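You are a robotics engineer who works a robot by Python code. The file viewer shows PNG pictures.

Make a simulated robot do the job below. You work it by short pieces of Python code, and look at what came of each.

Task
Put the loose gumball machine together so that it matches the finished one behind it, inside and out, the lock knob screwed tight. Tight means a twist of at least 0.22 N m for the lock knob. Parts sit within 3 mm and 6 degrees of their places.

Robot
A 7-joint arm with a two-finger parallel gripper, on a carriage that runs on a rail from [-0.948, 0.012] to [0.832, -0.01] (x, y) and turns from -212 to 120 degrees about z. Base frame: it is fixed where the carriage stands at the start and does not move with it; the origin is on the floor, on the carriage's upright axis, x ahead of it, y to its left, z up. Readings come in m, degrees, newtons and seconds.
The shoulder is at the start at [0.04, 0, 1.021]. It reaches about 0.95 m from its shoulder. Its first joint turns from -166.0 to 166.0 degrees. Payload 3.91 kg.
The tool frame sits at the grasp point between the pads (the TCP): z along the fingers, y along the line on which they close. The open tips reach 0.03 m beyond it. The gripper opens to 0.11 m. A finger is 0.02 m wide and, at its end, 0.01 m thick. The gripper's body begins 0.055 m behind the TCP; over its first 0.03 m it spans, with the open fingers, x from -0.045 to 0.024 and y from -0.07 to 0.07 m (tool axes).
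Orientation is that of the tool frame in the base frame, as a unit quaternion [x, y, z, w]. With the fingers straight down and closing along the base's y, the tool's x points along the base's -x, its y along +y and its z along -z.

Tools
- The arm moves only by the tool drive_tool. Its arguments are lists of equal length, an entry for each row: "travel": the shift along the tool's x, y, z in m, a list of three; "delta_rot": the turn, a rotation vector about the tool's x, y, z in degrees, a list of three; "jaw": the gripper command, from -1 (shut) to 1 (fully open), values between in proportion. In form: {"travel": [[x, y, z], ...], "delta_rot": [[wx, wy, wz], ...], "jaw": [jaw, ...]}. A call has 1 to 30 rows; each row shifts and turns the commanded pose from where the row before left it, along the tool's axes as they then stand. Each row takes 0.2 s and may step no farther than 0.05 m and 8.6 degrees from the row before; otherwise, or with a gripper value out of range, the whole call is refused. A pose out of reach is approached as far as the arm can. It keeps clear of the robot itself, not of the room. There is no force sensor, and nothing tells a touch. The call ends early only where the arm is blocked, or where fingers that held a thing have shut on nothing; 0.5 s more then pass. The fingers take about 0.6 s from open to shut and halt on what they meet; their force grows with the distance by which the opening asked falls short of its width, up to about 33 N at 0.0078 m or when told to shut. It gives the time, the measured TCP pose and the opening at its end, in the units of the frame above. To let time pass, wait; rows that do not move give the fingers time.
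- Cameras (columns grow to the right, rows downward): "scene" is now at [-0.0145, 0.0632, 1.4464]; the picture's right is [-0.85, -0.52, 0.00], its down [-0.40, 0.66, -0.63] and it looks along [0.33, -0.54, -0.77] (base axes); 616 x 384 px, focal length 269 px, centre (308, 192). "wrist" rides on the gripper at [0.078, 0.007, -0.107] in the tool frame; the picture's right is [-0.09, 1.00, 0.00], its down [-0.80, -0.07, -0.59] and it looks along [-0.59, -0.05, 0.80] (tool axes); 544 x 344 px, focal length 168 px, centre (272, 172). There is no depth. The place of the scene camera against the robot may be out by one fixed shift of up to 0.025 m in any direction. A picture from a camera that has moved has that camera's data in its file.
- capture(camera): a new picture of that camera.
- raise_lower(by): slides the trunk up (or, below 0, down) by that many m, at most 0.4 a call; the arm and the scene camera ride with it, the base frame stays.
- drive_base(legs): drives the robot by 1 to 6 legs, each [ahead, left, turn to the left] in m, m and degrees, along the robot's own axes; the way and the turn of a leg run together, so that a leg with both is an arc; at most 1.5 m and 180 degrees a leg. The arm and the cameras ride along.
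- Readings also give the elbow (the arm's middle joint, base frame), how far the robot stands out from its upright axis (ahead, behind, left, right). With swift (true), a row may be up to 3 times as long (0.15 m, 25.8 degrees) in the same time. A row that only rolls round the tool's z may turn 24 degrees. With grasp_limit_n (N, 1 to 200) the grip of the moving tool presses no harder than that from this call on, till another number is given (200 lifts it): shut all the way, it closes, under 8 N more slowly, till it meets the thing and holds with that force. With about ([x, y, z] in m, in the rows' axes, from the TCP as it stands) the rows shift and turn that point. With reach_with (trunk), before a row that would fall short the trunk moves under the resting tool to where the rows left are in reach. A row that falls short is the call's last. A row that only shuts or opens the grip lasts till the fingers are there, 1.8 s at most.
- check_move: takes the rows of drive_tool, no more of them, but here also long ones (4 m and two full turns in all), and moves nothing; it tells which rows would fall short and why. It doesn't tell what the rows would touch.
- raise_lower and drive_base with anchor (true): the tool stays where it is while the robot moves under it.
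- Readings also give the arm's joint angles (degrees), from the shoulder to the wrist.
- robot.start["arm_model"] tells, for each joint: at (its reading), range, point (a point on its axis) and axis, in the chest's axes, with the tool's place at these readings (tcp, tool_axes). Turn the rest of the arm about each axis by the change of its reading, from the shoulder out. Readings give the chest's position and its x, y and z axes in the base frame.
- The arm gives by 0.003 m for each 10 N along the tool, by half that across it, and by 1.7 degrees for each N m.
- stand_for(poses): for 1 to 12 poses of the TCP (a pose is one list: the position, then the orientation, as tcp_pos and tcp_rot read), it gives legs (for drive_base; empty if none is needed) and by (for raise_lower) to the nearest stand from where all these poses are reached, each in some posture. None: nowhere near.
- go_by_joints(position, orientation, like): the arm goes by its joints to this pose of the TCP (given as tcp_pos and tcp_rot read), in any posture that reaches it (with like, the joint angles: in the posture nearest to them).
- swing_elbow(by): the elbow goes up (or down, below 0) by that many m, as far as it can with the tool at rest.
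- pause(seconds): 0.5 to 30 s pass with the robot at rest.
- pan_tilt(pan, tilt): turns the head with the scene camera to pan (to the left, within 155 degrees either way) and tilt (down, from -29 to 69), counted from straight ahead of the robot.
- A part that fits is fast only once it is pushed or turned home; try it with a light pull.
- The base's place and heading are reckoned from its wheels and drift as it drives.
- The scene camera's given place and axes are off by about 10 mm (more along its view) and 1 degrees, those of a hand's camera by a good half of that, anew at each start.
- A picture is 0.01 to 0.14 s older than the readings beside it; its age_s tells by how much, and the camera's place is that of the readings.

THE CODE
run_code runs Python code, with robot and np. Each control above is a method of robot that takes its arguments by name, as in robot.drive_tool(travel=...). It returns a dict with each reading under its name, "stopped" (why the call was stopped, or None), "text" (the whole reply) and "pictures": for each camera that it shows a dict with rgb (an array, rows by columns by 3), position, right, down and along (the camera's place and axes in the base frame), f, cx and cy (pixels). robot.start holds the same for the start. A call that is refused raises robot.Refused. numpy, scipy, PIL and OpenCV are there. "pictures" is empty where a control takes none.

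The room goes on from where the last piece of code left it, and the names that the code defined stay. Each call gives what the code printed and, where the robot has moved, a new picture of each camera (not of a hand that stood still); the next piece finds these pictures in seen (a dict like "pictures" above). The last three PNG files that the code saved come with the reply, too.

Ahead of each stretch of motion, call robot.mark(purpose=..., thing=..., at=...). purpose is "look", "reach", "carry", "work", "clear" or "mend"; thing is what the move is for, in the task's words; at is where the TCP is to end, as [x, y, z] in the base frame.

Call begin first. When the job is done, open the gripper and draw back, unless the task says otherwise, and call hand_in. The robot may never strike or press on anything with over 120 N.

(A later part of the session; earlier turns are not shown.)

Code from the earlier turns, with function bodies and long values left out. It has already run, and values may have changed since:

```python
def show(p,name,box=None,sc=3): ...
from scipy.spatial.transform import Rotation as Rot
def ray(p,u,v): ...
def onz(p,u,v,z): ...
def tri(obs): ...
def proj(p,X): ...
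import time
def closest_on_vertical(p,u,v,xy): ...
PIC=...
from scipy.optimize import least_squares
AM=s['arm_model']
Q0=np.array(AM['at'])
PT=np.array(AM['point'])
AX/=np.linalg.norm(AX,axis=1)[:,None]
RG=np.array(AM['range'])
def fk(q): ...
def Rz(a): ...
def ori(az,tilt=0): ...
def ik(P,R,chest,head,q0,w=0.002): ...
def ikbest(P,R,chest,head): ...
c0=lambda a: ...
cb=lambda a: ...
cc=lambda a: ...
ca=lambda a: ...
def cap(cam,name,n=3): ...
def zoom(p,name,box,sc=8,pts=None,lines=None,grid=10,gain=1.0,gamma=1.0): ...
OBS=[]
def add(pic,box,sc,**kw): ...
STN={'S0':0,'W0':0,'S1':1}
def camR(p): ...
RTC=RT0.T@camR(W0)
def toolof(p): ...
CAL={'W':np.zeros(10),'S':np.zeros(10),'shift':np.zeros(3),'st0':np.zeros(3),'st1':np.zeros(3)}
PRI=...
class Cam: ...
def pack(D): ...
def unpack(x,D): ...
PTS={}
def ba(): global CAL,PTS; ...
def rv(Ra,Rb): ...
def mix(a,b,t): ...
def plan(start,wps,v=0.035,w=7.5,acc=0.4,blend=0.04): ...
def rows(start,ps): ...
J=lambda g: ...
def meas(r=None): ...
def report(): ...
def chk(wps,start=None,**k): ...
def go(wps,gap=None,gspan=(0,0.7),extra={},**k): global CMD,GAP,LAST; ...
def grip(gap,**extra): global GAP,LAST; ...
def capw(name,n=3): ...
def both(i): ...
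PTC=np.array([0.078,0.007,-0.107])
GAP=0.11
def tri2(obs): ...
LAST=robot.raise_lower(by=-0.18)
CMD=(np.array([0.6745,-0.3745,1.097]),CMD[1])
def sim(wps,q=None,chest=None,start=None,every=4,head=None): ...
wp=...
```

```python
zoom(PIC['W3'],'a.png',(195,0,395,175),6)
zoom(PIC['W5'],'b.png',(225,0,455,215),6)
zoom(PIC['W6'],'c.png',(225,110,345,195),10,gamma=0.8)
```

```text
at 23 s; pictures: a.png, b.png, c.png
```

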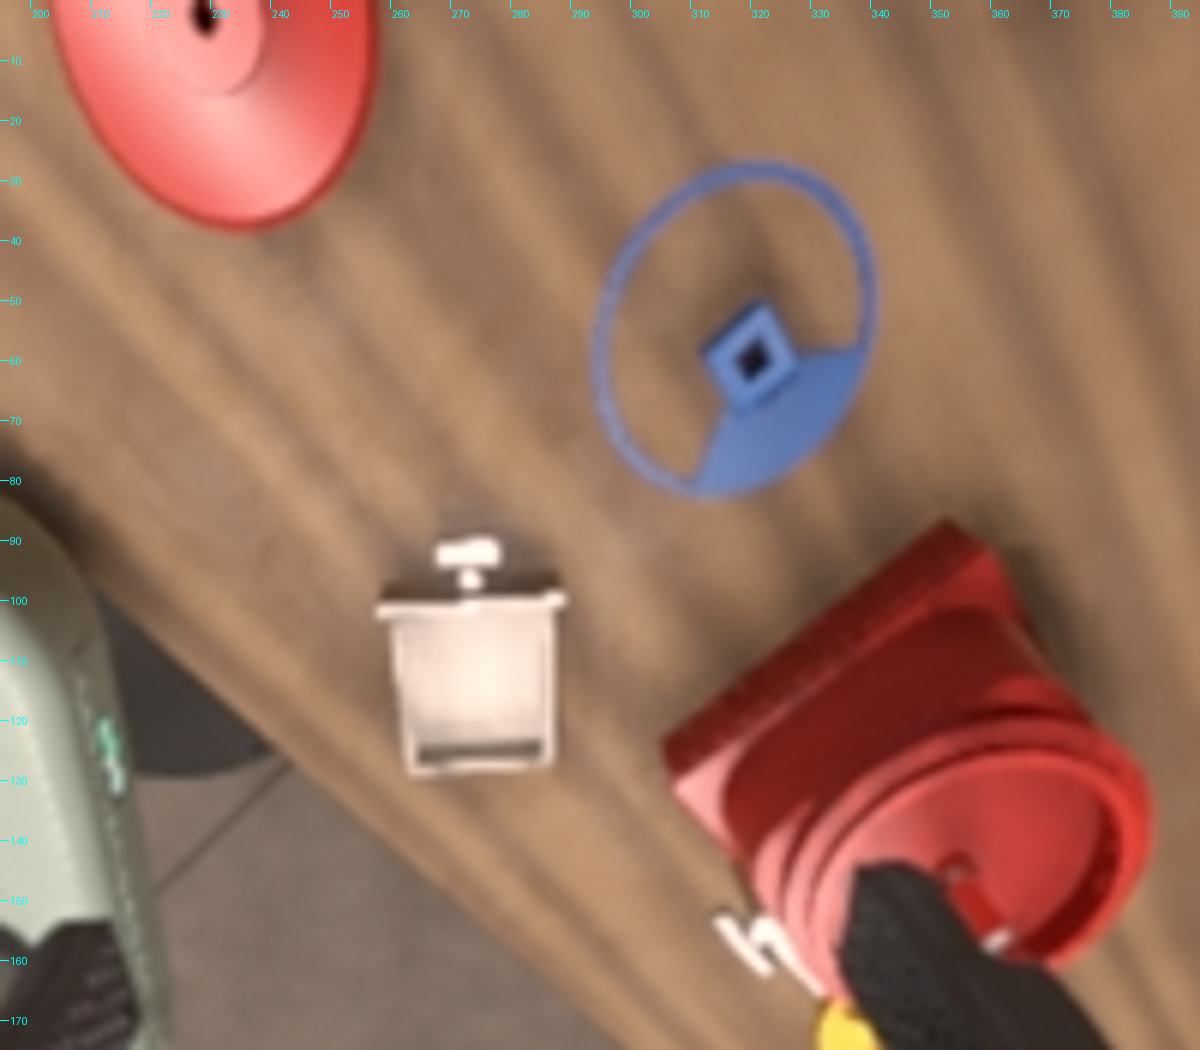

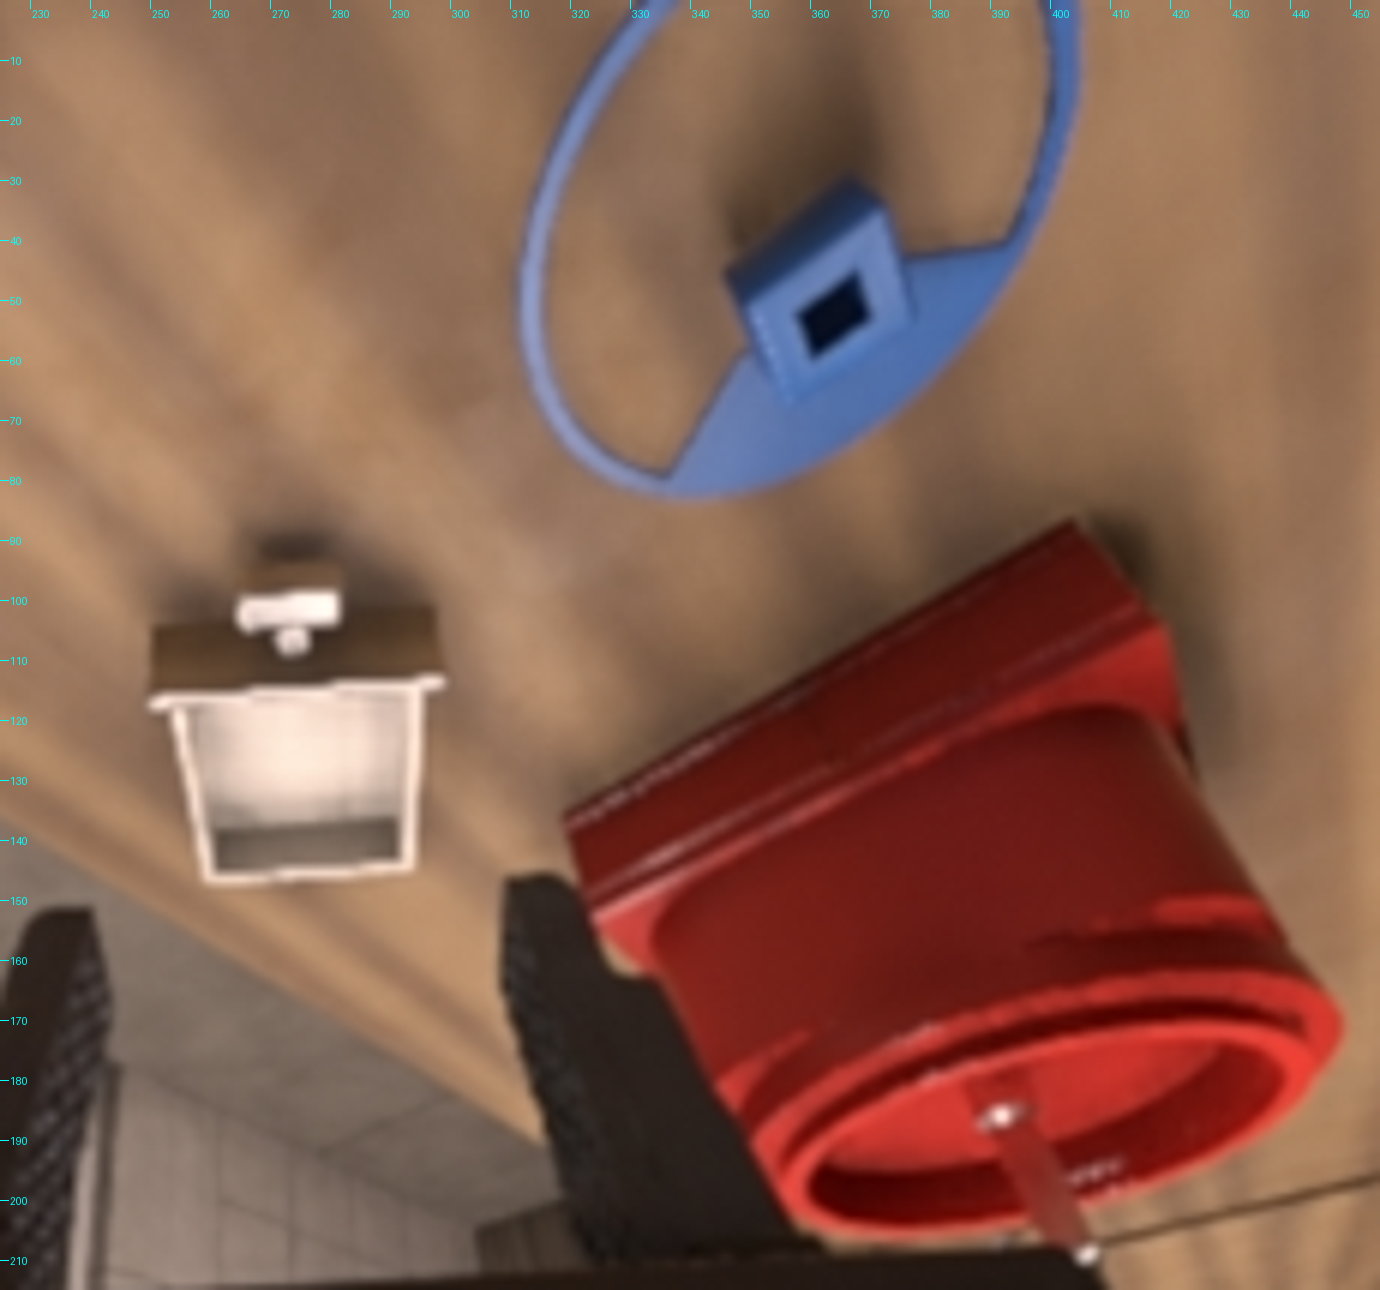

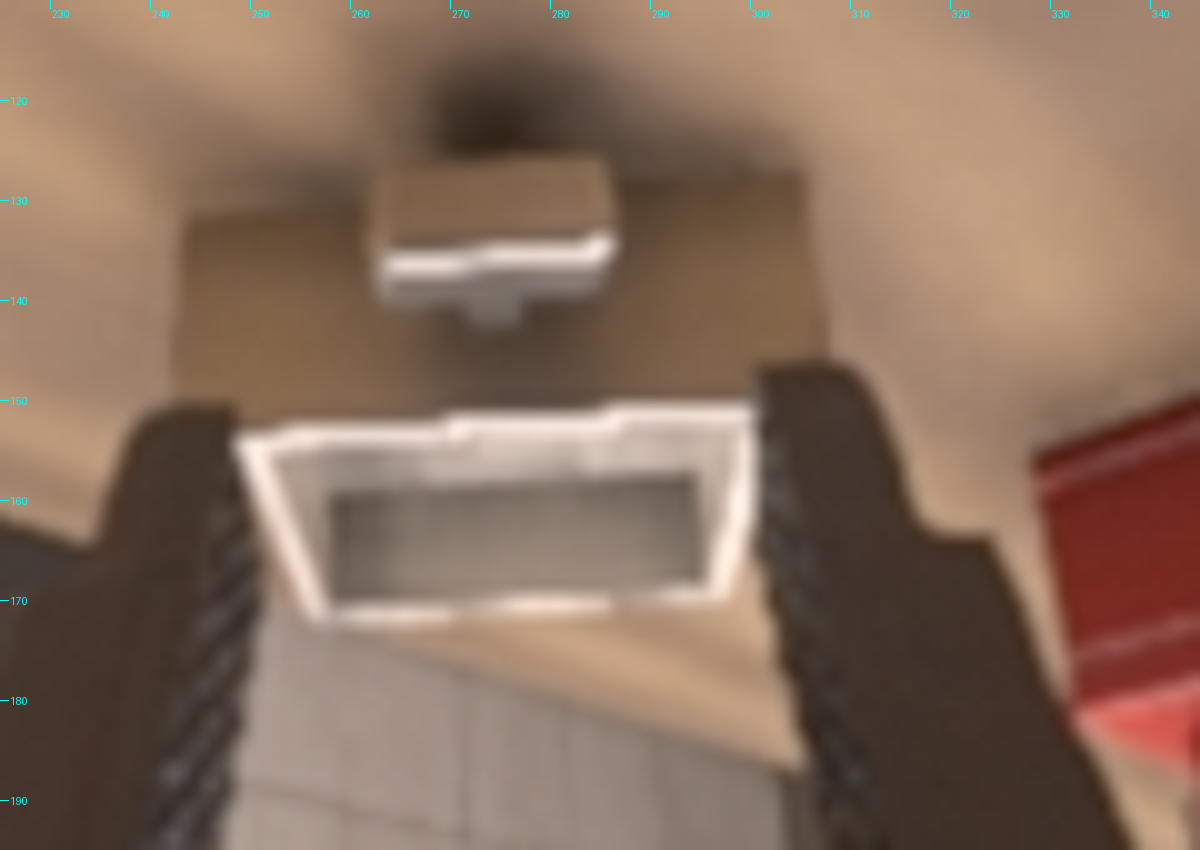

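```python
zoom(PIC['W6'],'a.png',(320,40,490,195),7,gamma=0.8)
zoom(PIC['W2'],'b.png',(155,130,395,240),6,gamma=0.7)
zoom(PIC['S2'],'c.png',(275,55,390,175),9,gamma=0.8)
```

```text
at 23 s; pictures: a.png, b.png, c.png
```

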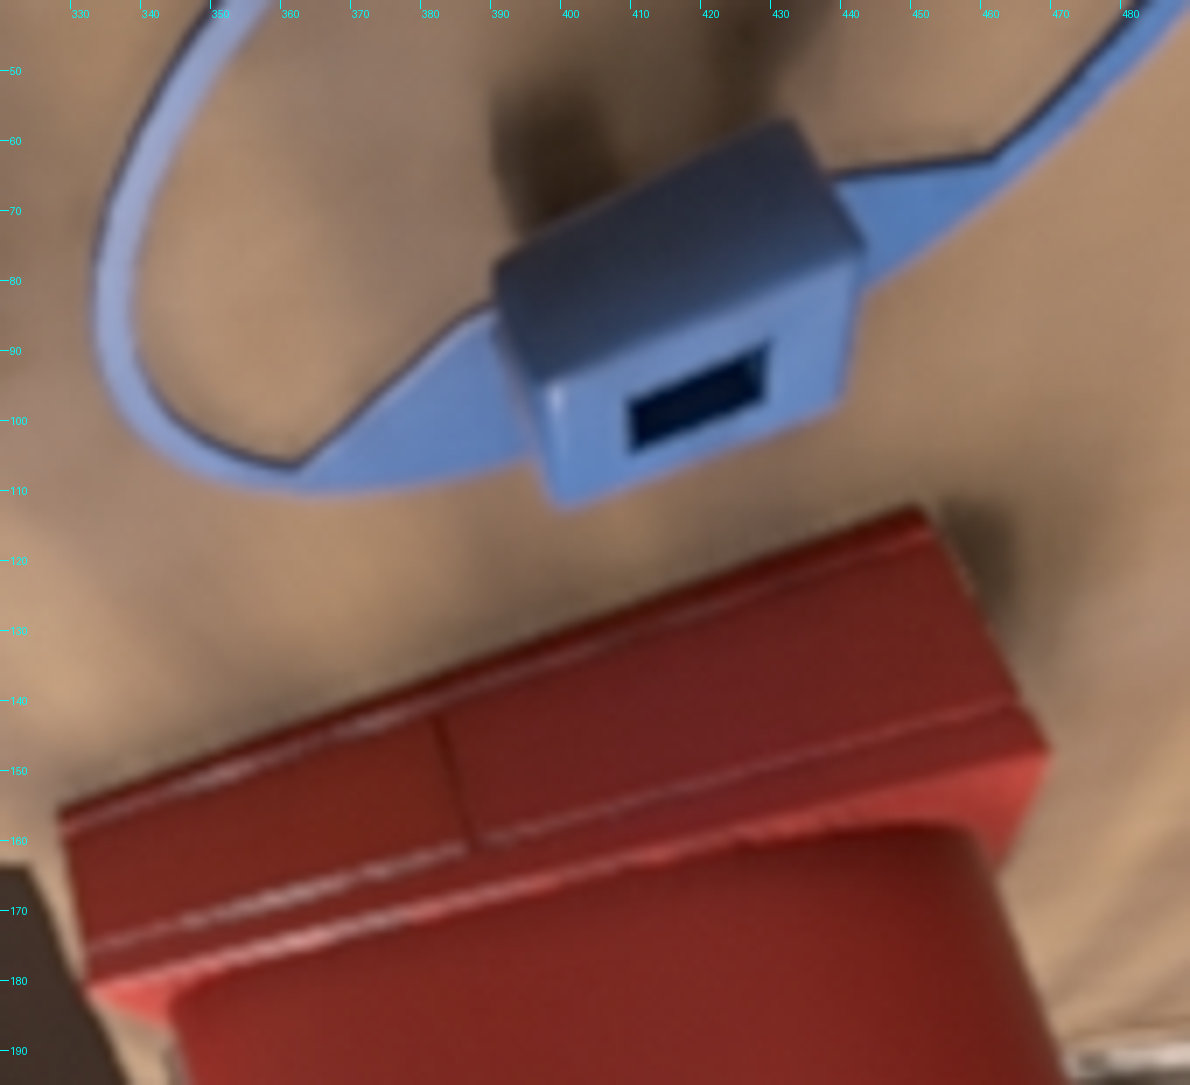

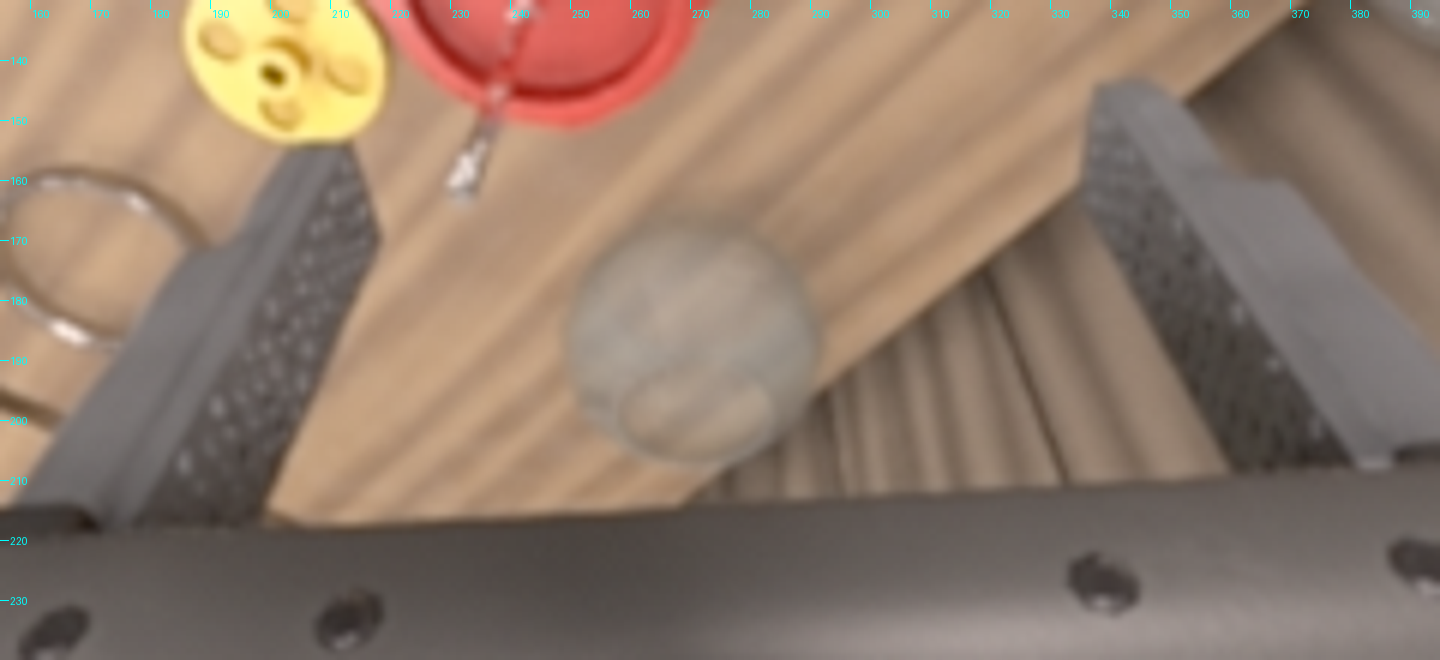

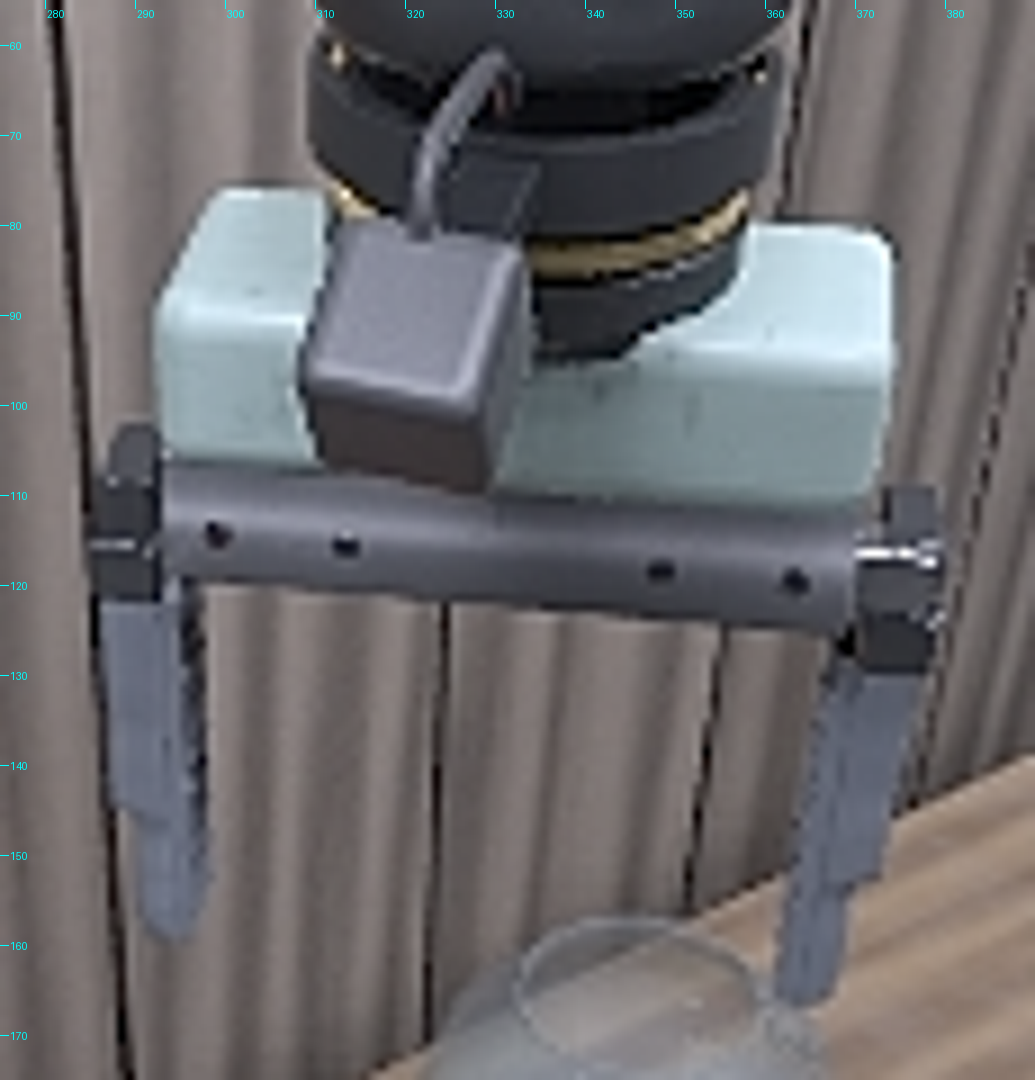

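```python
add('W3',(195,0),6,lidhole=(204,16),bluetop=(752,358),handle=(467,553),dbr=(411,771),dbl=(550,762),c2b=(660,742),c2t=(673,789),c3b=(948,516),c3t=(998,556),sqtop=(997,940),crank=(744,944))
add('W5',(225,0),6,bluetop=(834,316),handle=(289,610),dbr=(207,881),dbl=(411,867),c2b=(562,817),c2t=(594,920),c3b=(1074,517),c3t=(1166,622),pl_r=(150,704),pl_l=(444,681),pb_r=(152,627),pb_l=(434,605),sec_a=(668,478),sec_b=(1009,244),h1=(795,313),h2=(857,268),h3=(873,318),h4=(811,362))
add('W3',(195,0),6,pl_r=(378,611),pl_l=(564,598),sec_a=(693,484),sec_b=(860,347))
add('W2',(175,0),7,pl_l=(660,301),sec_a=(778,468),sec_b=(895,607),crank=(293,680))
add('S2',(255,175),6,sec_a=(301,670),sec_b=(214,545),crank=(748,552),c3b=(357,463))
add('W6',(225,110),10,handle=(495,273),dbr=(312,617),dbl=(722,596),pb_r=(185,217),pb_l=(806,171))
add('W6',(320,40),7,h1=(626,401),h2=(773,338),h3=(765,400),h4=(630,456),sec_a=(296,471),sec_b=(994,160),c2b=(56,807),c2t=(88,990),c3b=(916,501),c3t=(1051,747),bluetop=(697,401))
GOBS=[]
def addg(pic,box,sc,L):
    for kind,sy,(x,y) in L: GOBS.append((pic,kind,sy,box[0]+x/sc,box[1]+y/sc))
addg('W2',(155,130),6,[('n',-1,(352,143)),('f',-1,(381,238)),('n',1,(1096,86)),('f',1,(1081,190)),('b',-1,(54,632)),('a',-1,(348,620)),('a',1,(1104,582)),('b',1,(1424,566))])
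addg('W5',(225,0),6,[('n',-1,(93,907)),('f',-1,(113,1005)),('n',1,(506,878)),('f',1,(501,980))])
addg('W6',(225,110),10,[('n',-1,(234,406)),('n',1,(759,368))])
addg('S2',(275,55),9,[('b',1,(218,535)),('a',1,(346,547)),('a',-1,(661,571)),('b',-1,(795,581))])
def toolpose(name):
    w=PIC['W'+name[1:]]
    if 'tool' not in w:
        L=[toolof(w),meas(w['rd'])]
        if 'cmd' in w and np.linalg.norm(w['cmd'][0]-(L[0][0]+L[1][0])/2)<0.002: L.append(w['cmd'])
        w['tool']=(np.mean([l[0] for l in L],0),Rot.from_matrix(np.array([l[1] for l in L[:2]])).mean().as_matrix())
    return w['tool']
def _init(s_,name,C=None):
    C=C or CAL;p=PIC[name];c=C[name[0]];bx,by,hd=p['rd']['robot x, y, heading']
    n=C.get('n'+name,np.zeros(6))
    if name[0]=='W':
        P,T=toolpose(name);P=P+n[:3];T=T@Rot.from_rotvec(n[3:]).as_matrix();s_.P=P;s_.T=T;R=T@RTC;o=P+T@PTC
    else:
        if 'R' not in p: p['R']=camR(p)
        R=p['R']@Rot.from_rotvec(n[3:]).as_matrix();o=np.array(p['position'])+Rz(hd)@C['shift']+n[:3]
    o=o+R@c[:3];R=R@Rot.from_rotvec(c[3:6]).as_matrix()
    if name in STN:
        st=C['st%d'%STN[name]];Q=Rz(np.degrees(st[2]));b=np.array([bx,by,0]);o=b+Q@(o-b)+[st[0],st[1],0];R=Q@R
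    s_.o=o;s_.R=R;s_.f=p['f']*(1+c[6]);s_.k=c[7];s_.c=np.array([p['cx']+c[8],p['cy']+c[9]])
Cam.__init__=_init
G0=np.array([0.0095,0.03,0.018,-0.062,0.022,0.04,0.0]);CAL['g']=np.zeros(7);PRI['g']=[.001,.001,.01,.01,.01,.01,.0005]
PRI['W']=[.004,.004,.006,.008,.008,.008,.004,.002,.5,.5];PRI['S']=[.01,.01,.015,.015,.015,.015,.004,.004,.5,.5]
def gres(C,cs):
    g=G0+C['g'];r=[]
    for pic,kind,sy,u,v in GOBS:
        gp=PIC[pic]['rd']['finger_gap']/2+g[6]
        X={'n':[g[0],sy*gp,g[1]],'f':[-g[0],sy*gp,g[1]],'a':[g[2],sy*g[4],g[3]],'b':[g[2],sy*g[5],g[3]]}[kind]
        w=cs['W'+pic[1:]];r.append((cs[pic].proj(w.P+w.T@X)-[u,v])/0.5)
    return r
def ba(pr=None):
    global CAL,PTS
    names=sorted({o[1] for o in OBS});pics=sorted({o[0] for o in OBS})
    for n in names:
        if n not in PTS: PTS[n]=tri2([(a,u,v) for a,b,u,v in OBS if b==n])[0]
    for n in pics:
        if 'n'+n not in CAL: CAL['n'+n]=np.zeros(6);PRI['n'+n]=[.0004]*3+[.0012]*3
    D={**CAL,**PTS}
    def f(x):
        C=unpack(x,D);cs={n:Cam(n,C) for n in pics}
        r=[(cs[a].proj(C[n])-[u,v])/0.4 for a,n,u,v in OBS]
        return np.concatenate(r+gres(C,cs)+[C[k]/np.array(PRI[k]) for k in CAL])
    o=least_squares(f,pack(D),loss='soft_l1',f_scale=2,x_scale='jac',max_nfev=12);C=unpack(o.x,D);sd=unpack(np.sqrt(np.diag(np.linalg.inv(o.jac.T@o.jac))),D)
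    CAL={k:C[k] for k in CAL};PTS={k:C[k] for k in PTS}
    for k in D:
        if pr is None or k in pr: print(k,C[k],sd[k])
    A=OBS+GOBS;res=o.fun[:2*len(A)].reshape(-1,2)*0.4;print('rms',res.std(),[(A[i][:2],res[i].round(1)) for i in range(len(A)) if np.linalg.norm(res[i])>1])
t0=time.time();ba();print(time.time()-t0)
```

```text
W [-0.0036 -0.0002 -0.0008  0.0089  0.0059 -0.0069 -0.006  -0.0003  0.4561 -0.2628] [0.0003 0.0014 0.0016 0.0025 0.0023 0.002  0.0031 0.0013 0.3142 0.3967]
S [ 0.0183 -0.0009  0.0107  0.0037  0.0071  0.0048  0.0024 -0.0021 -0.1685 -0.0854] [0.0022 0.0066 0.0076 0.0026 0.0031 0.0024 0.0037 0.0036 0.4829 0.4702]
shift [-0.0002  0.0012 -0.0021] [0.002  0.0019 0.0096]
st0 [0.0016 0.0027 0.0001] [0.0024 0.0019 0.0025]
st1 [-0.     -0.0008  0.0028] [0.0029 0.0024 0.0023]
g [-0.0006 -0.0062  0.0002 -0.0033  0.0044  0.0089  0.0004] [0.0002 0.0023 0.0014 0.0021 0.0005 0.001  0.0003]
nS0 [-0.0001  0.0001 -0.0001 -0.0006  0.0002  0.0005] [0.0004 0.0004 0.0004 0.0011 0.0011 0.0012]
nS1 [ 0.      0.     -0.     -0.0003  0.0001 -0.0001] [0.0004 0.0004 0.0004 0.001  0.0011 0.0011]
nS2 [-0.0002  0.0001  0.      0.0009 -0.0003  0.    ] [0.0004 0.0004 0.0004 0.0011 0.0011 0.0011]
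nW0 [ 0.0001  0.      0.     -0.0002 -0.0005 -0.0009] [0.0004 0.0004 0.0004 0.0011 0.0012 0.0013]
nW2 [ 0.0003 -0.0018  0.0002 -0.0002 -0.0007  0.0005] [0.0004 0.001  0.0004 0.0011 0.0012 0.0011]
nW3 [-0.0001 -0.0002  0.     -0.0003  0.0002 -0.0008] [0.0004 0.0004 0.0004 0.001  0.0011 0.0012]
nW5 [-0.0001 -0.0005 -0.0002 -0.0002  0.0008  0.0004] [0.0003 0.0003 0.0004 0.0011 0.0012 0.0011]
nW6 [ 0.     -0.0005  0.0002 -0.0009 -0.0003 -0.0004] [0.0004 0.0004 0.0004 0.0012 0.0012 0.0011]
bluetop [ 0.6205 -0.4713  0.7816] [0.0008 0.0008 0.0017]
c1b [ 0.3528 -0.3486  0.7452] [0.0013 0.0021 0.003 ]
c1t [ 0.3508 -0.3475  0.7915] [0.0016 0.0018 0.0033]
c2b [ 0.5047 -0.3496  0.7444] [0.0009 0.0009 0.0017]
c2t [ 0.5047 -0.3493  0.7922] [0.0009 0.0008 0.0017]
c3t [ 0.5004 -0.5047  0.7906] [0.0012 0.001  0.0018]
dbl [ 0.546  -0.3101  0.7695] [0.0008 0.0008 0.0017]
dbr [ 0.5898 -0.2573  0.7686] [0.0008 0.0008 0.0017]
f1b [ 0.6321 -0.6041  0.7462] [0.0013 0.0023 0.003 ]
f2b [ 0.7796 -0.5654  0.7473] [0.0013 0.0017 0.0028]
finknob [ 0.7251 -0.6609  1.0472] [0.0012 0.002  0.0023]
globetop [ 0.2634 -0.6442  0.8709] [0.0016 0.0024 0.0025]
handle [ 0.6418 -0.3462  0.7657] [0.0008 0.0007 0.0017]
knobtop [ 0.0486 -0.4609  0.7716] [0.0021 0.0024 0.0027]
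lidhole [ 0.8162 -0.3983  0.7701] [0.001  0.001  0.0026]
rodbase [ 0.4292 -0.4235  0.8642] [0.001  0.0012 0.0021]
rodtop [ 0.4283 -0.4254  1.0429] [0.0009 0.0011 0.0021]
sqtop [ 0.4282 -0.4235  0.9089] [0.001 0.001 0.002]
tab1 [-0.1395 -0.1991  0.7442] [0.0045 0.0029 0.0047]
tab2 [-0.149  -0.773   0.7443] [0.0031 0.0041 0.0036]
tab3 [ 0.9894 -0.7859  0.7451] [0.0026 0.0031 0.0034]
wheelhub [ 0.2499 -0.3516  0.7797] [0.0014 0.0015 0.0021]
c3b [ 0.5017 -0.5042  0.7436] [0.0013 0.0011 0.0018]
crank [ 0.4268 -0.3297  0.8209] [0.0016 0.001  0.0029]
h1 [ 0.6251 -0.466   0.7808] [0.0012 0.0008 0.0018]
h2 [ 0.6239 -0.4777  0.7804] [0.0012 0.0008 0.0018]
h3 [ 0.6127 -0.477   0.7799] [0.0013 0.0008 0.0018]
h4 [ 0.6138 -0.4652  0.7804] [0.0013 0.0008 0.0018]
pb_l [ 0.6014 -0.3659  0.7417] [0.0017 0.0011 0.0022]
pb_r [ 0.654  -0.3038  0.7422] [0.0013 0.0016 0.0022]
pl_l [ 0.6025 -0.3654  0.7765] [0.001  0.0009 0.0022]
pl_r [ 0.655  -0.3059  0.7795] [0.0014 0.0018 0.0034]
sec_a [ 0.5908 -0.4313  0.7459] [0.001  0.0008 0.0017]
sec_b [ 0.5855 -0.5068  0.7459] [0.001  0.0009 0.0018]
rms 0.34799692127874304 [(('S0', 'f1b'), array([-1. ,  0.5])), (('S0', 'tab3'), array([ 1.6, -0.7])), (('S2', 'rodtop'), array([ 0.1, -1.1])), (('W3', 'c3t'), array([-0.7, -1. ])), (('W2', 'b'), array([-1. ,  0.2])), (('W2', 'b'), array([2.8, 0. ])), (('S2', 'b'), array([1.2, 0.4]))]
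2.6172266006469727
at 23 s; pictures: none, as the robot has not moved
```

```python
GOBS=[g for g in GOBS if not(g[0]=='W2' and g[1]=='b' and g[2]==1)]
R=ori(-40,-33);H=np.array([0.6424,-0.3467,0.7605]);P=H-R[:,2]*0.019
robot.mark(purpose='reach',thing='coin drawer',at=P.tolist())
go([(P,R)],v=0.02)
capw('W7')
grip(0)
capw('W8')
zoom(PIC['W7'],'a.png',(205,110,345,215),8,gamma=0.8);zoom(PIC['W8'],'b.png',(205,110,345,215),8,gamma=0.8)
```

```text
5 rows t 24.4 stop None tcp [ 0.6524 -0.3546  0.7754] err mm [ 2.1 -1.2 -1. ] rot err(base) [ 0.05 -0.12 -0.04] gap 0.0451 q [-58.6, 36.3, -6.6, 127.5, -26.4, 44.3, 159.7] chest [0.7213, -0.0088, 0.9974]
W7 cam-derived err mm [ 1.1  0.6 -0.4] [ 0.   -0.06 -0.29]
t 24.9 stop None tcp [ 0.6524 -0.3544  0.7751] err mm [ 2.1 -1.  -1.3] rot err(base) [-0.1  -0.22  0.01] gap 0.027 q [-58.6, 36.3, -6.6, 127.6, -26.4, 44.2, 159.8] chest [0.7213, -0.0088, 0.9974]
W8 cam-derived err mm [ 1.2  0.7 -0.6] [-0.03 -0.07 -0.27]
at 25 s; pictures: scene, wrist, a.png, b.png
```

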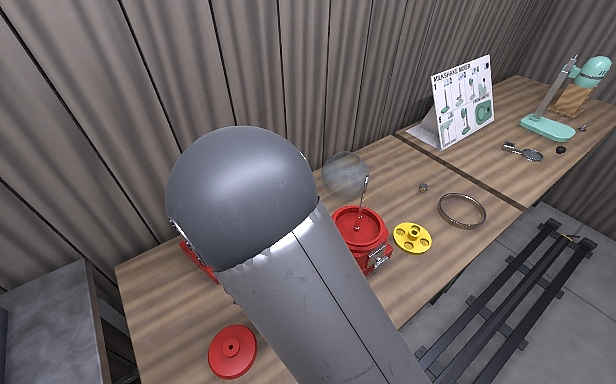

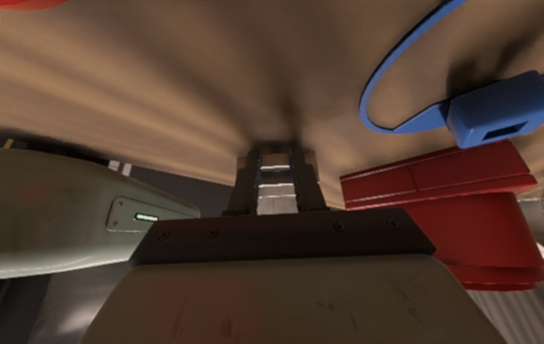

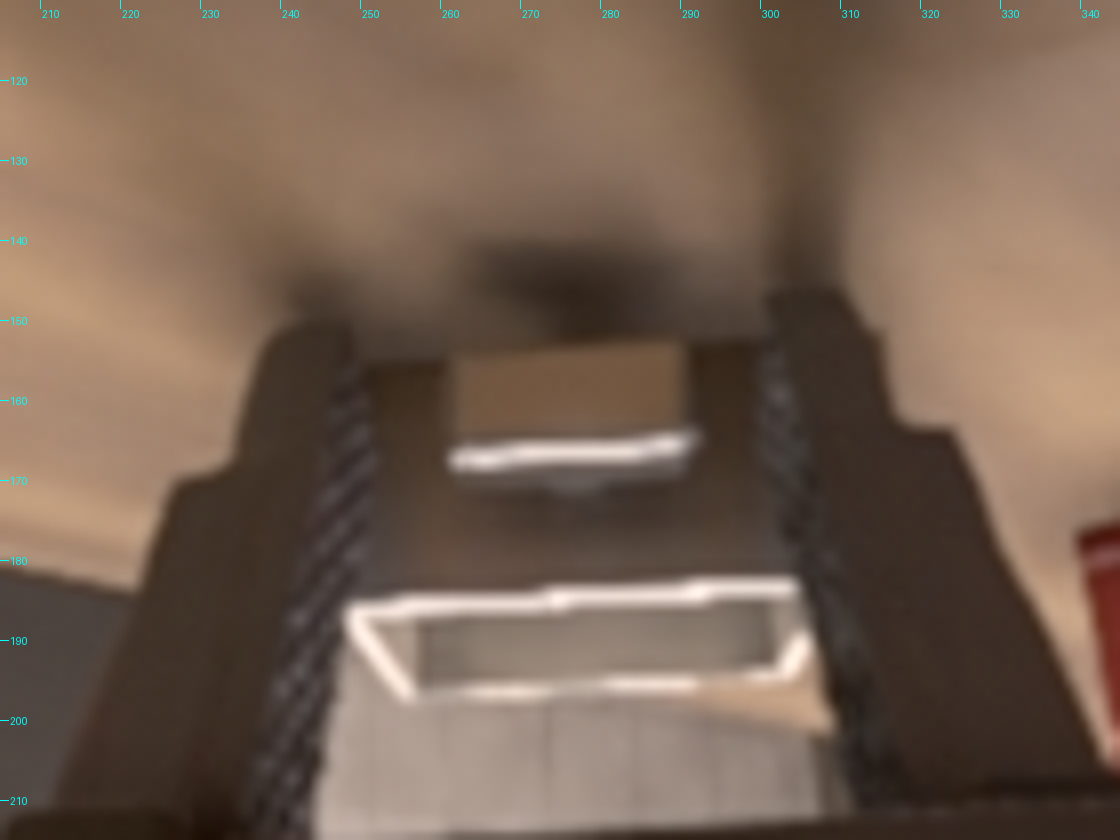

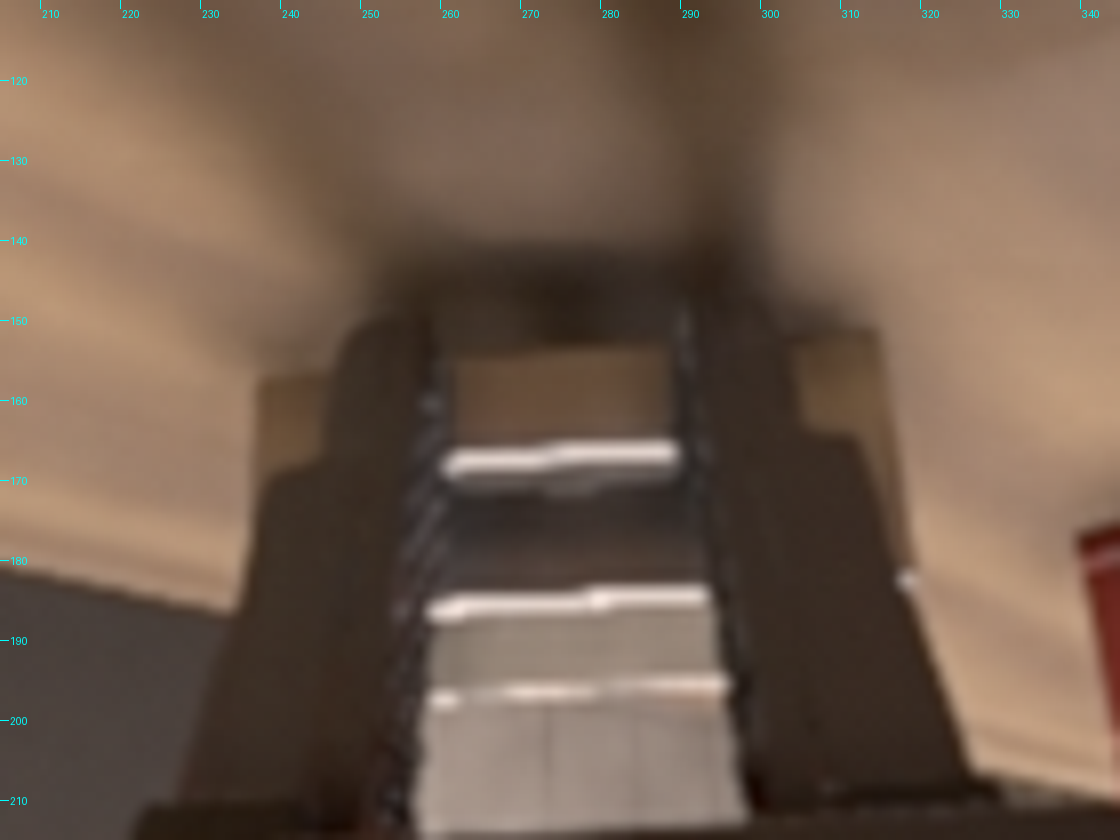

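```python
def trunk(by,**k):
    global LAST,CMD
    z0=LAST['chest position'][2];LAST=robot.raise_lower(by=by,**k)
    if not k.get('anchor'): CMD=(CMD[0]+[0,0,by if not LAST['stopped'] else LAST['chest position'][2]-z0],CMD[1])
    report()
robot.mark(purpose='carry',thing='coin drawer',at=[0.428,-0.322,0.781])
trunk(0.12);both(9)
zoom(PIC['W9'],'a.png',(205,110,345,215),8,gamma=0.8)
ch=np.array(LAST['chest position']);hd=-136.2
Pt=np.array([0.428,-0.225,0.85]);Rt=ori(90,-33)
q1,e=ik(Pt,Rt,ch,hd,[28,45,0,144,-55,-40,-20]);print(q1,e)
q0=np.array(LAST['joint angles'])
def world(q):
    p,R,pts=fk(q);c=np.array(LAST['chest position']);Q=Rz(LAST['robot x, y, heading'][2]);return c+Q@p,Q@R,c+pts@Q.T
back=toolpose('W8')[1].T@(np.array([0.568,-0.284,0.743])-toolpose('W8')[0]);print(back)
for t in np.linspace(0,1,11):
    p,R,pts=world(q0+(q1-q0)*t);print(p,R[:,2],p+R@back,pts[5])
```

```text
t 26.9 stop None tcp [ 0.6522 -0.3538  0.8952] err mm [ 1.9 -0.4 -1.2] rot err(base) [-0.1  -0.22  0.01] gap 0.027 q [-58.7, 36.4, -6.7, 127.5, -26.3, 44.1, 159.7] chest [0.7219, -0.0085, 1.1192]
W9 cam-derived err mm [ 1.2 -0.3 -2. ] [-0.01 -0.24 -0.07]
[ 27.5757  40.4377   0.     145.4294 -65.607  -35.0442  -9.8423] 4.667006821232018e-10
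[-0.0734  0.0007  0.0864]
[ 0.6533 -0.3543  0.8962] [-0.4138  0.349  -0.8408] [ 0.5697 -0.2851  0.8633] [ 0.738  -0.4259  1.0686]
[ 0.6116 -0.3549  0.8798] [-0.3487  0.3047 -0.8863] [ 0.5214 -0.3019  0.836 ] [ 0.683  -0.4173  1.0616]
[ 0.5734 -0.3497  0.8652] [-0.283   0.2506 -0.9258] [ 0.4807 -0.3158  0.8094] [ 0.6313 -0.4011  1.055 ]
[ 0.5396 -0.3399  0.8526] [-0.2178  0.1858 -0.9581] [ 0.4491 -0.3272  0.7854] [ 0.5842 -0.378   1.049 ]
[ 0.5107 -0.3266  0.8422] [-0.1549  0.1096 -0.9818] [ 0.427  -0.3365  0.7663] [ 0.5423 -0.349   1.0435]
[ 0.4867 -0.3107  0.8346] [-0.097   0.0217 -0.9951] [ 0.4139 -0.3436  0.7541] [ 0.5065 -0.3152  1.0386]
[ 0.4676 -0.2935  0.83  ] [-0.0471 -0.0776 -0.9959] [ 0.4085 -0.3484  0.7503] [ 0.4772 -0.2776  1.0341]
[ 0.4529 -0.2759  0.8289] [-0.0088 -0.1871 -0.9823] [ 0.4091 -0.3503  0.7555] [ 0.4547 -0.2375  1.0303]
[ 0.442  -0.2584  0.8317] [ 0.014  -0.3041 -0.9525] [ 0.4138 -0.3489  0.7694] [ 0.4391 -0.196   1.0269]
[ 0.434  -0.2414  0.8386] [ 0.0178 -0.425  -0.905 ] [ 0.4208 -0.3434  0.7908] [ 0.4302 -0.1543  1.0242]
[ 0.428 -0.225  0.85 ] [-0.     -0.5446 -0.8387] [ 0.4287 -0.3336  0.8175] [ 0.4279 -0.1133  1.0219]
at 27 s; pictures: scene, wrist, a.png
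```

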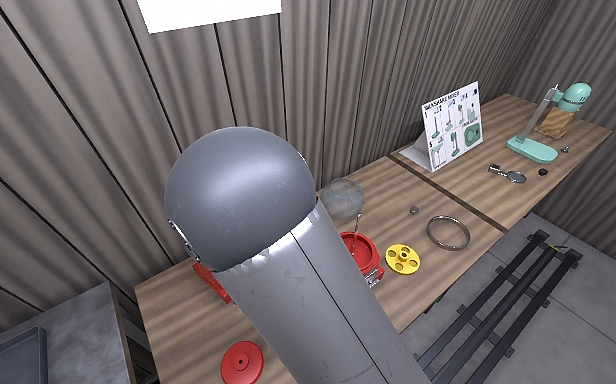

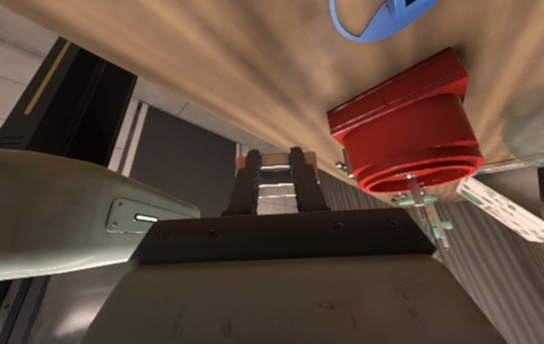

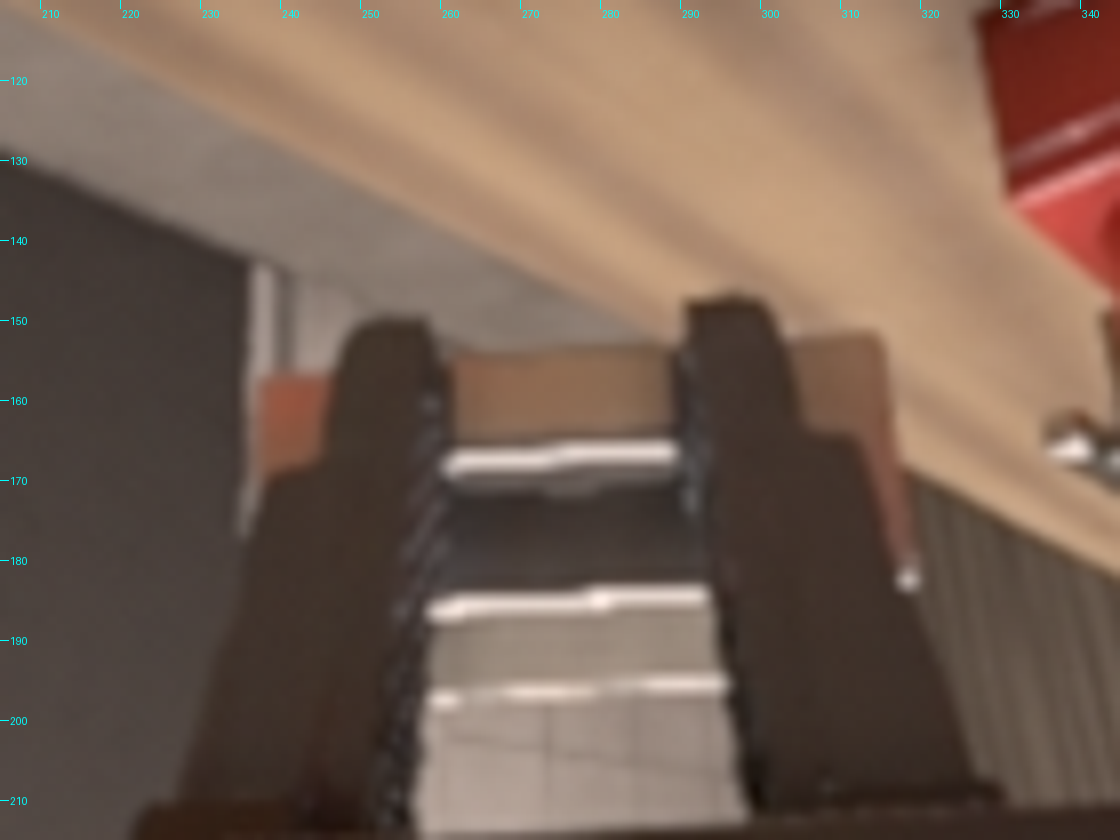

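```python
P8,R8=toolpose('W8');Rd=Rz(-40)
DC=np.array([R8.T@(np.array([0.6418,-0.3462,0])+Rd@[a,b,0]+[0,0,z]-P8) for a in(-0.098,-0.058,-0.016) for b in(-0.04,0,0.04) for z in(0.742,0.775)])
def sdbox(X,lo,hi):
    d=np.maximum(np.array(lo)-X,X-np.array(hi));return np.linalg.norm(np.maximum(d,0),axis=-1)+np.minimum(d.max(-1),0)
BOX=[([0.35,-0.505,0.7],[0.505,-0.349,0.885]),([0.40,-0.35,0.812],[0.455,-0.325,0.83]),([0.19,-0.41,0.7],[0.31,-0.29,0.785]),([-1,-1,0.5],[1,-0.19,0.743])]
def fkb(Q):
    n=len(Q);R=np.tile(np.eye(3),(n,1,1));t=np.zeros((n,3))
    for i in range(7):
        Ri=Rot.from_rotvec(AX[i]*np.radians(Q[:,i:i+1]-Q0[i])).as_matrix();t=t+np.einsum('nij,nj->ni',R,PT[i]-Ri@PT[i]);R=R@Ri
    H=Rz(LAST['robot x, y, heading'][2]);return np.array(LAST['chest position'])+(R@np.array(AM['tcp'])+t)@H.T,H@R@np.array(AM['tool_axes']).T
def jpath(q0,q1,pts,boxes,N=24,marg=0.022):
    lin=np.linspace(q0,q1,N+1)
    def f(x):
        Q=np.vstack([q0,x.reshape(-1,7),q1]);p,R=fkb(Q[1:-1]);X=p[:,None]+np.einsum('nij,kj->nki',R,pts)
        Qp=np.vstack([q0,Q,q1]);W=np.array([1.5,2,2,1.5,1,1,.7])
        return np.concatenate([(np.diff(Qp,2,0)*W).ravel(),(np.diff(Q,1,0)*W*.5).ravel(),(Q[:,2]-lin[:,2])*.5,np.maximum(Q[:,3]-145.5,0)*5]+[np.maximum(marg-sdbox(X,*b),0).ravel()*1000 for b in boxes])
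    o=least_squares(f,lin[1:-1].ravel(),max_nfev=100);return np.vstack([q0,o.x.reshape(-1,7),q1])
def jposes(Q,end):
    p,R=fkb(Q);R=Rot.from_matrix(R).as_matrix();n=len(Q);a=rv(R[0],CMD[1]);b=rv(R[-1],end[1])
    return [(p[i]+(CMD[0]-p[0])*(1-t)+(end[0]-p[-1])*t,R[i]@Rot.from_rotvec(a*(1-t)+b*t,degrees=True).as_matrix()) for i,t in enumerate(np.linspace(0,1,n))][1:]
end=(np.array([0.428,-0.215,0.797]),ori(90,-35))
q1,e=ik(*end,ch,hd,[28,45,0,144,-55,-40,-20]);print(q1,e)
Q=jpath(q0,q1,DC,BOX,N=26);ps=jposes(Q,end)
for q,(p,R) in zip(Q[1:],ps): print(q.round(),p,[round(float(sdbox(p+DC@R.T,*b).min()),3) for b in BOX])
tr,dr=rows(CMD,ps);print(np.linalg.norm(tr,axis=1).max(),np.linalg.norm(dr,axis=1).max())
r=robot.check_move(travel=tr,delta_rot=dr,jaw=[-1]*len(tr));print({k:v for k,v in r.items() if k!='pictures'})
```

```text
[ 30.799   52.0062  -0.     142.042  -59.8939 -40.2439 -21.4753] 1.2790600211423505e-09
[-57.  36.  -7. 128. -28.  42. 158.] [ 0.6407 -0.3508  0.8933] [0.043, 0.081, 0.232, 0.115]
[-54.  36.  -6. 130. -30.  40. 156.] [ 0.626  -0.3461  0.8883] [0.037, 0.064, 0.215, 0.107]
[-51.  36.  -6. 131. -33.  37. 154.] [ 0.6092 -0.3392  0.8826] [0.028, 0.047, 0.196, 0.098]
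[-47.  36.  -6. 133. -36.  33. 150.] [ 0.5921 -0.3305  0.8766] [0.022, 0.033, 0.178, 0.087]
[-43.  36.  -5. 135. -39.  30. 146.] [ 0.5759 -0.3204  0.8709] [0.027, 0.026, 0.161, 0.076]
[-39.  36.  -5. 137. -41.  26. 142.] [ 0.5609 -0.3093  0.8656] [0.021, 0.029, 0.146, 0.065]
[-35.  36.  -5. 138. -44.  23. 137.] [ 0.5471 -0.298   0.861 ] [0.024, 0.024, 0.132, 0.054]
[-30.  36.  -5. 140. -46.  19. 131.] [ 0.5343 -0.2876  0.8571] [0.032, 0.022, 0.118, 0.044]
[-25.  35.  -5. 141. -48.  16. 124.] [ 0.5216 -0.2794  0.8543] [0.037, 0.024, 0.107, 0.036]
[-21.  35.  -4. 141. -50.  12. 116.] [ 0.5085 -0.2722  0.8523] [0.041, 0.024, 0.096, 0.029]
[-16.  35.  -4. 142. -51.   9. 107.] [ 0.4949 -0.2652  0.8511] [0.045, 0.023, 0.087, 0.025]
[-11.  35.  -4. 142. -52.   6.  97.] [ 0.4807 -0.258   0.8503] [0.044, 0.023, 0.079, 0.023]
[ -6.  35.  -4. 142. -53.   3.  86.] [ 0.4662 -0.2506  0.8497] [0.039, 0.022, 0.066, 0.022]
[ -1.  35.  -4. 142. -53.  -1.  75.] [ 0.4519 -0.2431  0.8488] [0.034, 0.022, 0.055, 0.023]
[  3.  35.  -4. 142. -53.  -4.  63.] [ 0.4379 -0.2363  0.8477] [0.029, 0.022, 0.045, 0.022]
[  8.  36.  -3. 142. -54.  -8.  51.] [ 0.4251 -0.2291  0.8457] [0.026, 0.024, 0.035, 0.022]
[ 12.  37.  -3. 142. -54. -12.  39.] [ 0.4143 -0.2202  0.8423] [0.026, 0.028, 0.027, 0.022]
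[ 16.  38.  -3. 142. -54. -15.  28.] [ 0.4058 -0.2103  0.838 ] [0.03, 0.025, 0.023, 0.022]
[ 20.  39.  -3. 142. -54. -19.  18.] [ 0.3996 -0.2004  0.8331] [0.036, 0.023, 0.022, 0.022]
[ 23.  41.  -3. 142. -55. -22.   8.] [ 0.3967 -0.1924  0.8276] [0.042, 0.022, 0.022, 0.022]
[ 26.  43.  -3. 142. -56. -26.   0.] [ 0.3987 -0.1894  0.8217] [0.044, 0.023, 0.025, 0.022]
[ 28.  45.  -2. 143. -57. -29.  -7.] [ 0.4038 -0.189   0.8157] [0.045, 0.024, 0.035, 0.022]
[ 30.  47.  -2. 143. -58. -33. -13.] [ 0.4107 -0.1904  0.8099] [0.045, 0.024, 0.048, 0.022]
[ 31.  49.  -1. 143. -59. -36. -18.] [ 0.4182 -0.1937  0.8044] [0.043, 0.023, 0.062, 0.022]
[ 31.  51.  -1. 143. -60. -38. -21.] [ 0.4251 -0.2001  0.7992] [0.038, 0.021, 0.073, 0.021]
[ 31.  52.  -0. 142. -60. -40. -21.] [ 0.428 -0.215  0.797] [0.023, 0.012, 0.079, 0.021]
0.020071969010147878 8.475832583562383
{'stopped': None, 'text': 'every row is in reach', 'every row is in reach': ''}
at 27 s; pictures: scene, wrist
```

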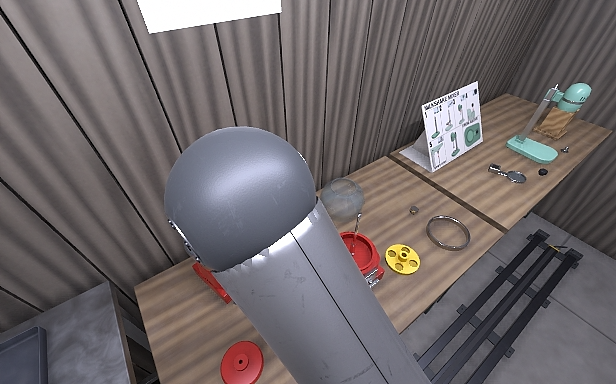

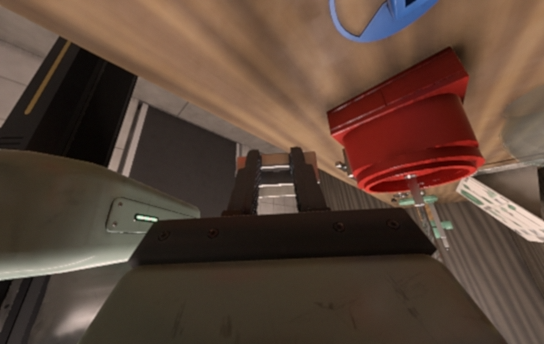

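```python
tr2,dr2=rows(CMD,ps+[(np.array([0.428,-0.235,0.78]),ori(90,-35)),(np.array([0.428,-0.325,0.78]),ori(90,-35))])
r=robot.check_move(travel=tr2,delta_rot=dr2,jaw=[-1]*len(tr2));print(r['text'])
def run(ps,gaps=None):
    global CMD,LAST,GAP
    gs=[GAP]*len(ps) if gaps is None else gaps
    tr,dr=rows(CMD,ps);LAST=robot.drive_tool(travel=tr,delta_rot=dr,jaw=[J(g) for g in gs]);CMD=ps[-1];GAP=gs[-1];report()
    if LAST['stopped']: print(LAST['text'])
if r['text'].startswith('every'):
    robot.mark(purpose='carry',thing='coin drawer',at=[0.428,-0.322,0.781])
    run(ps);both(10)
    show(PIC['W10'],'a.png',None,2.5);zoom(PIC['W10'],'b.png',(195,95,355,220),8,gamma=0.7);zoom(PIC['S10'],'c.png',(300,195,460,345),7)
```

```text
every row is in reach
t 32.6 stop None tcp [ 0.431  -0.2153  0.7971] err mm [ 3.  -0.3  0.1] rot err(base) [ 0.1  -0.07 -0.23] gap 0.027 q [1.0, 57.8, -27.4, 142.6, -62.1, -63.0, -5.7] chest [0.7217, -0.0079, 1.1165]
W10 cam-derived err mm [ 2.2 -0.9  0.2] [ 0.01 -0.09 -0.29]
at 33 s; pictures: scene, wrist, a.png, b.png, c.png
```

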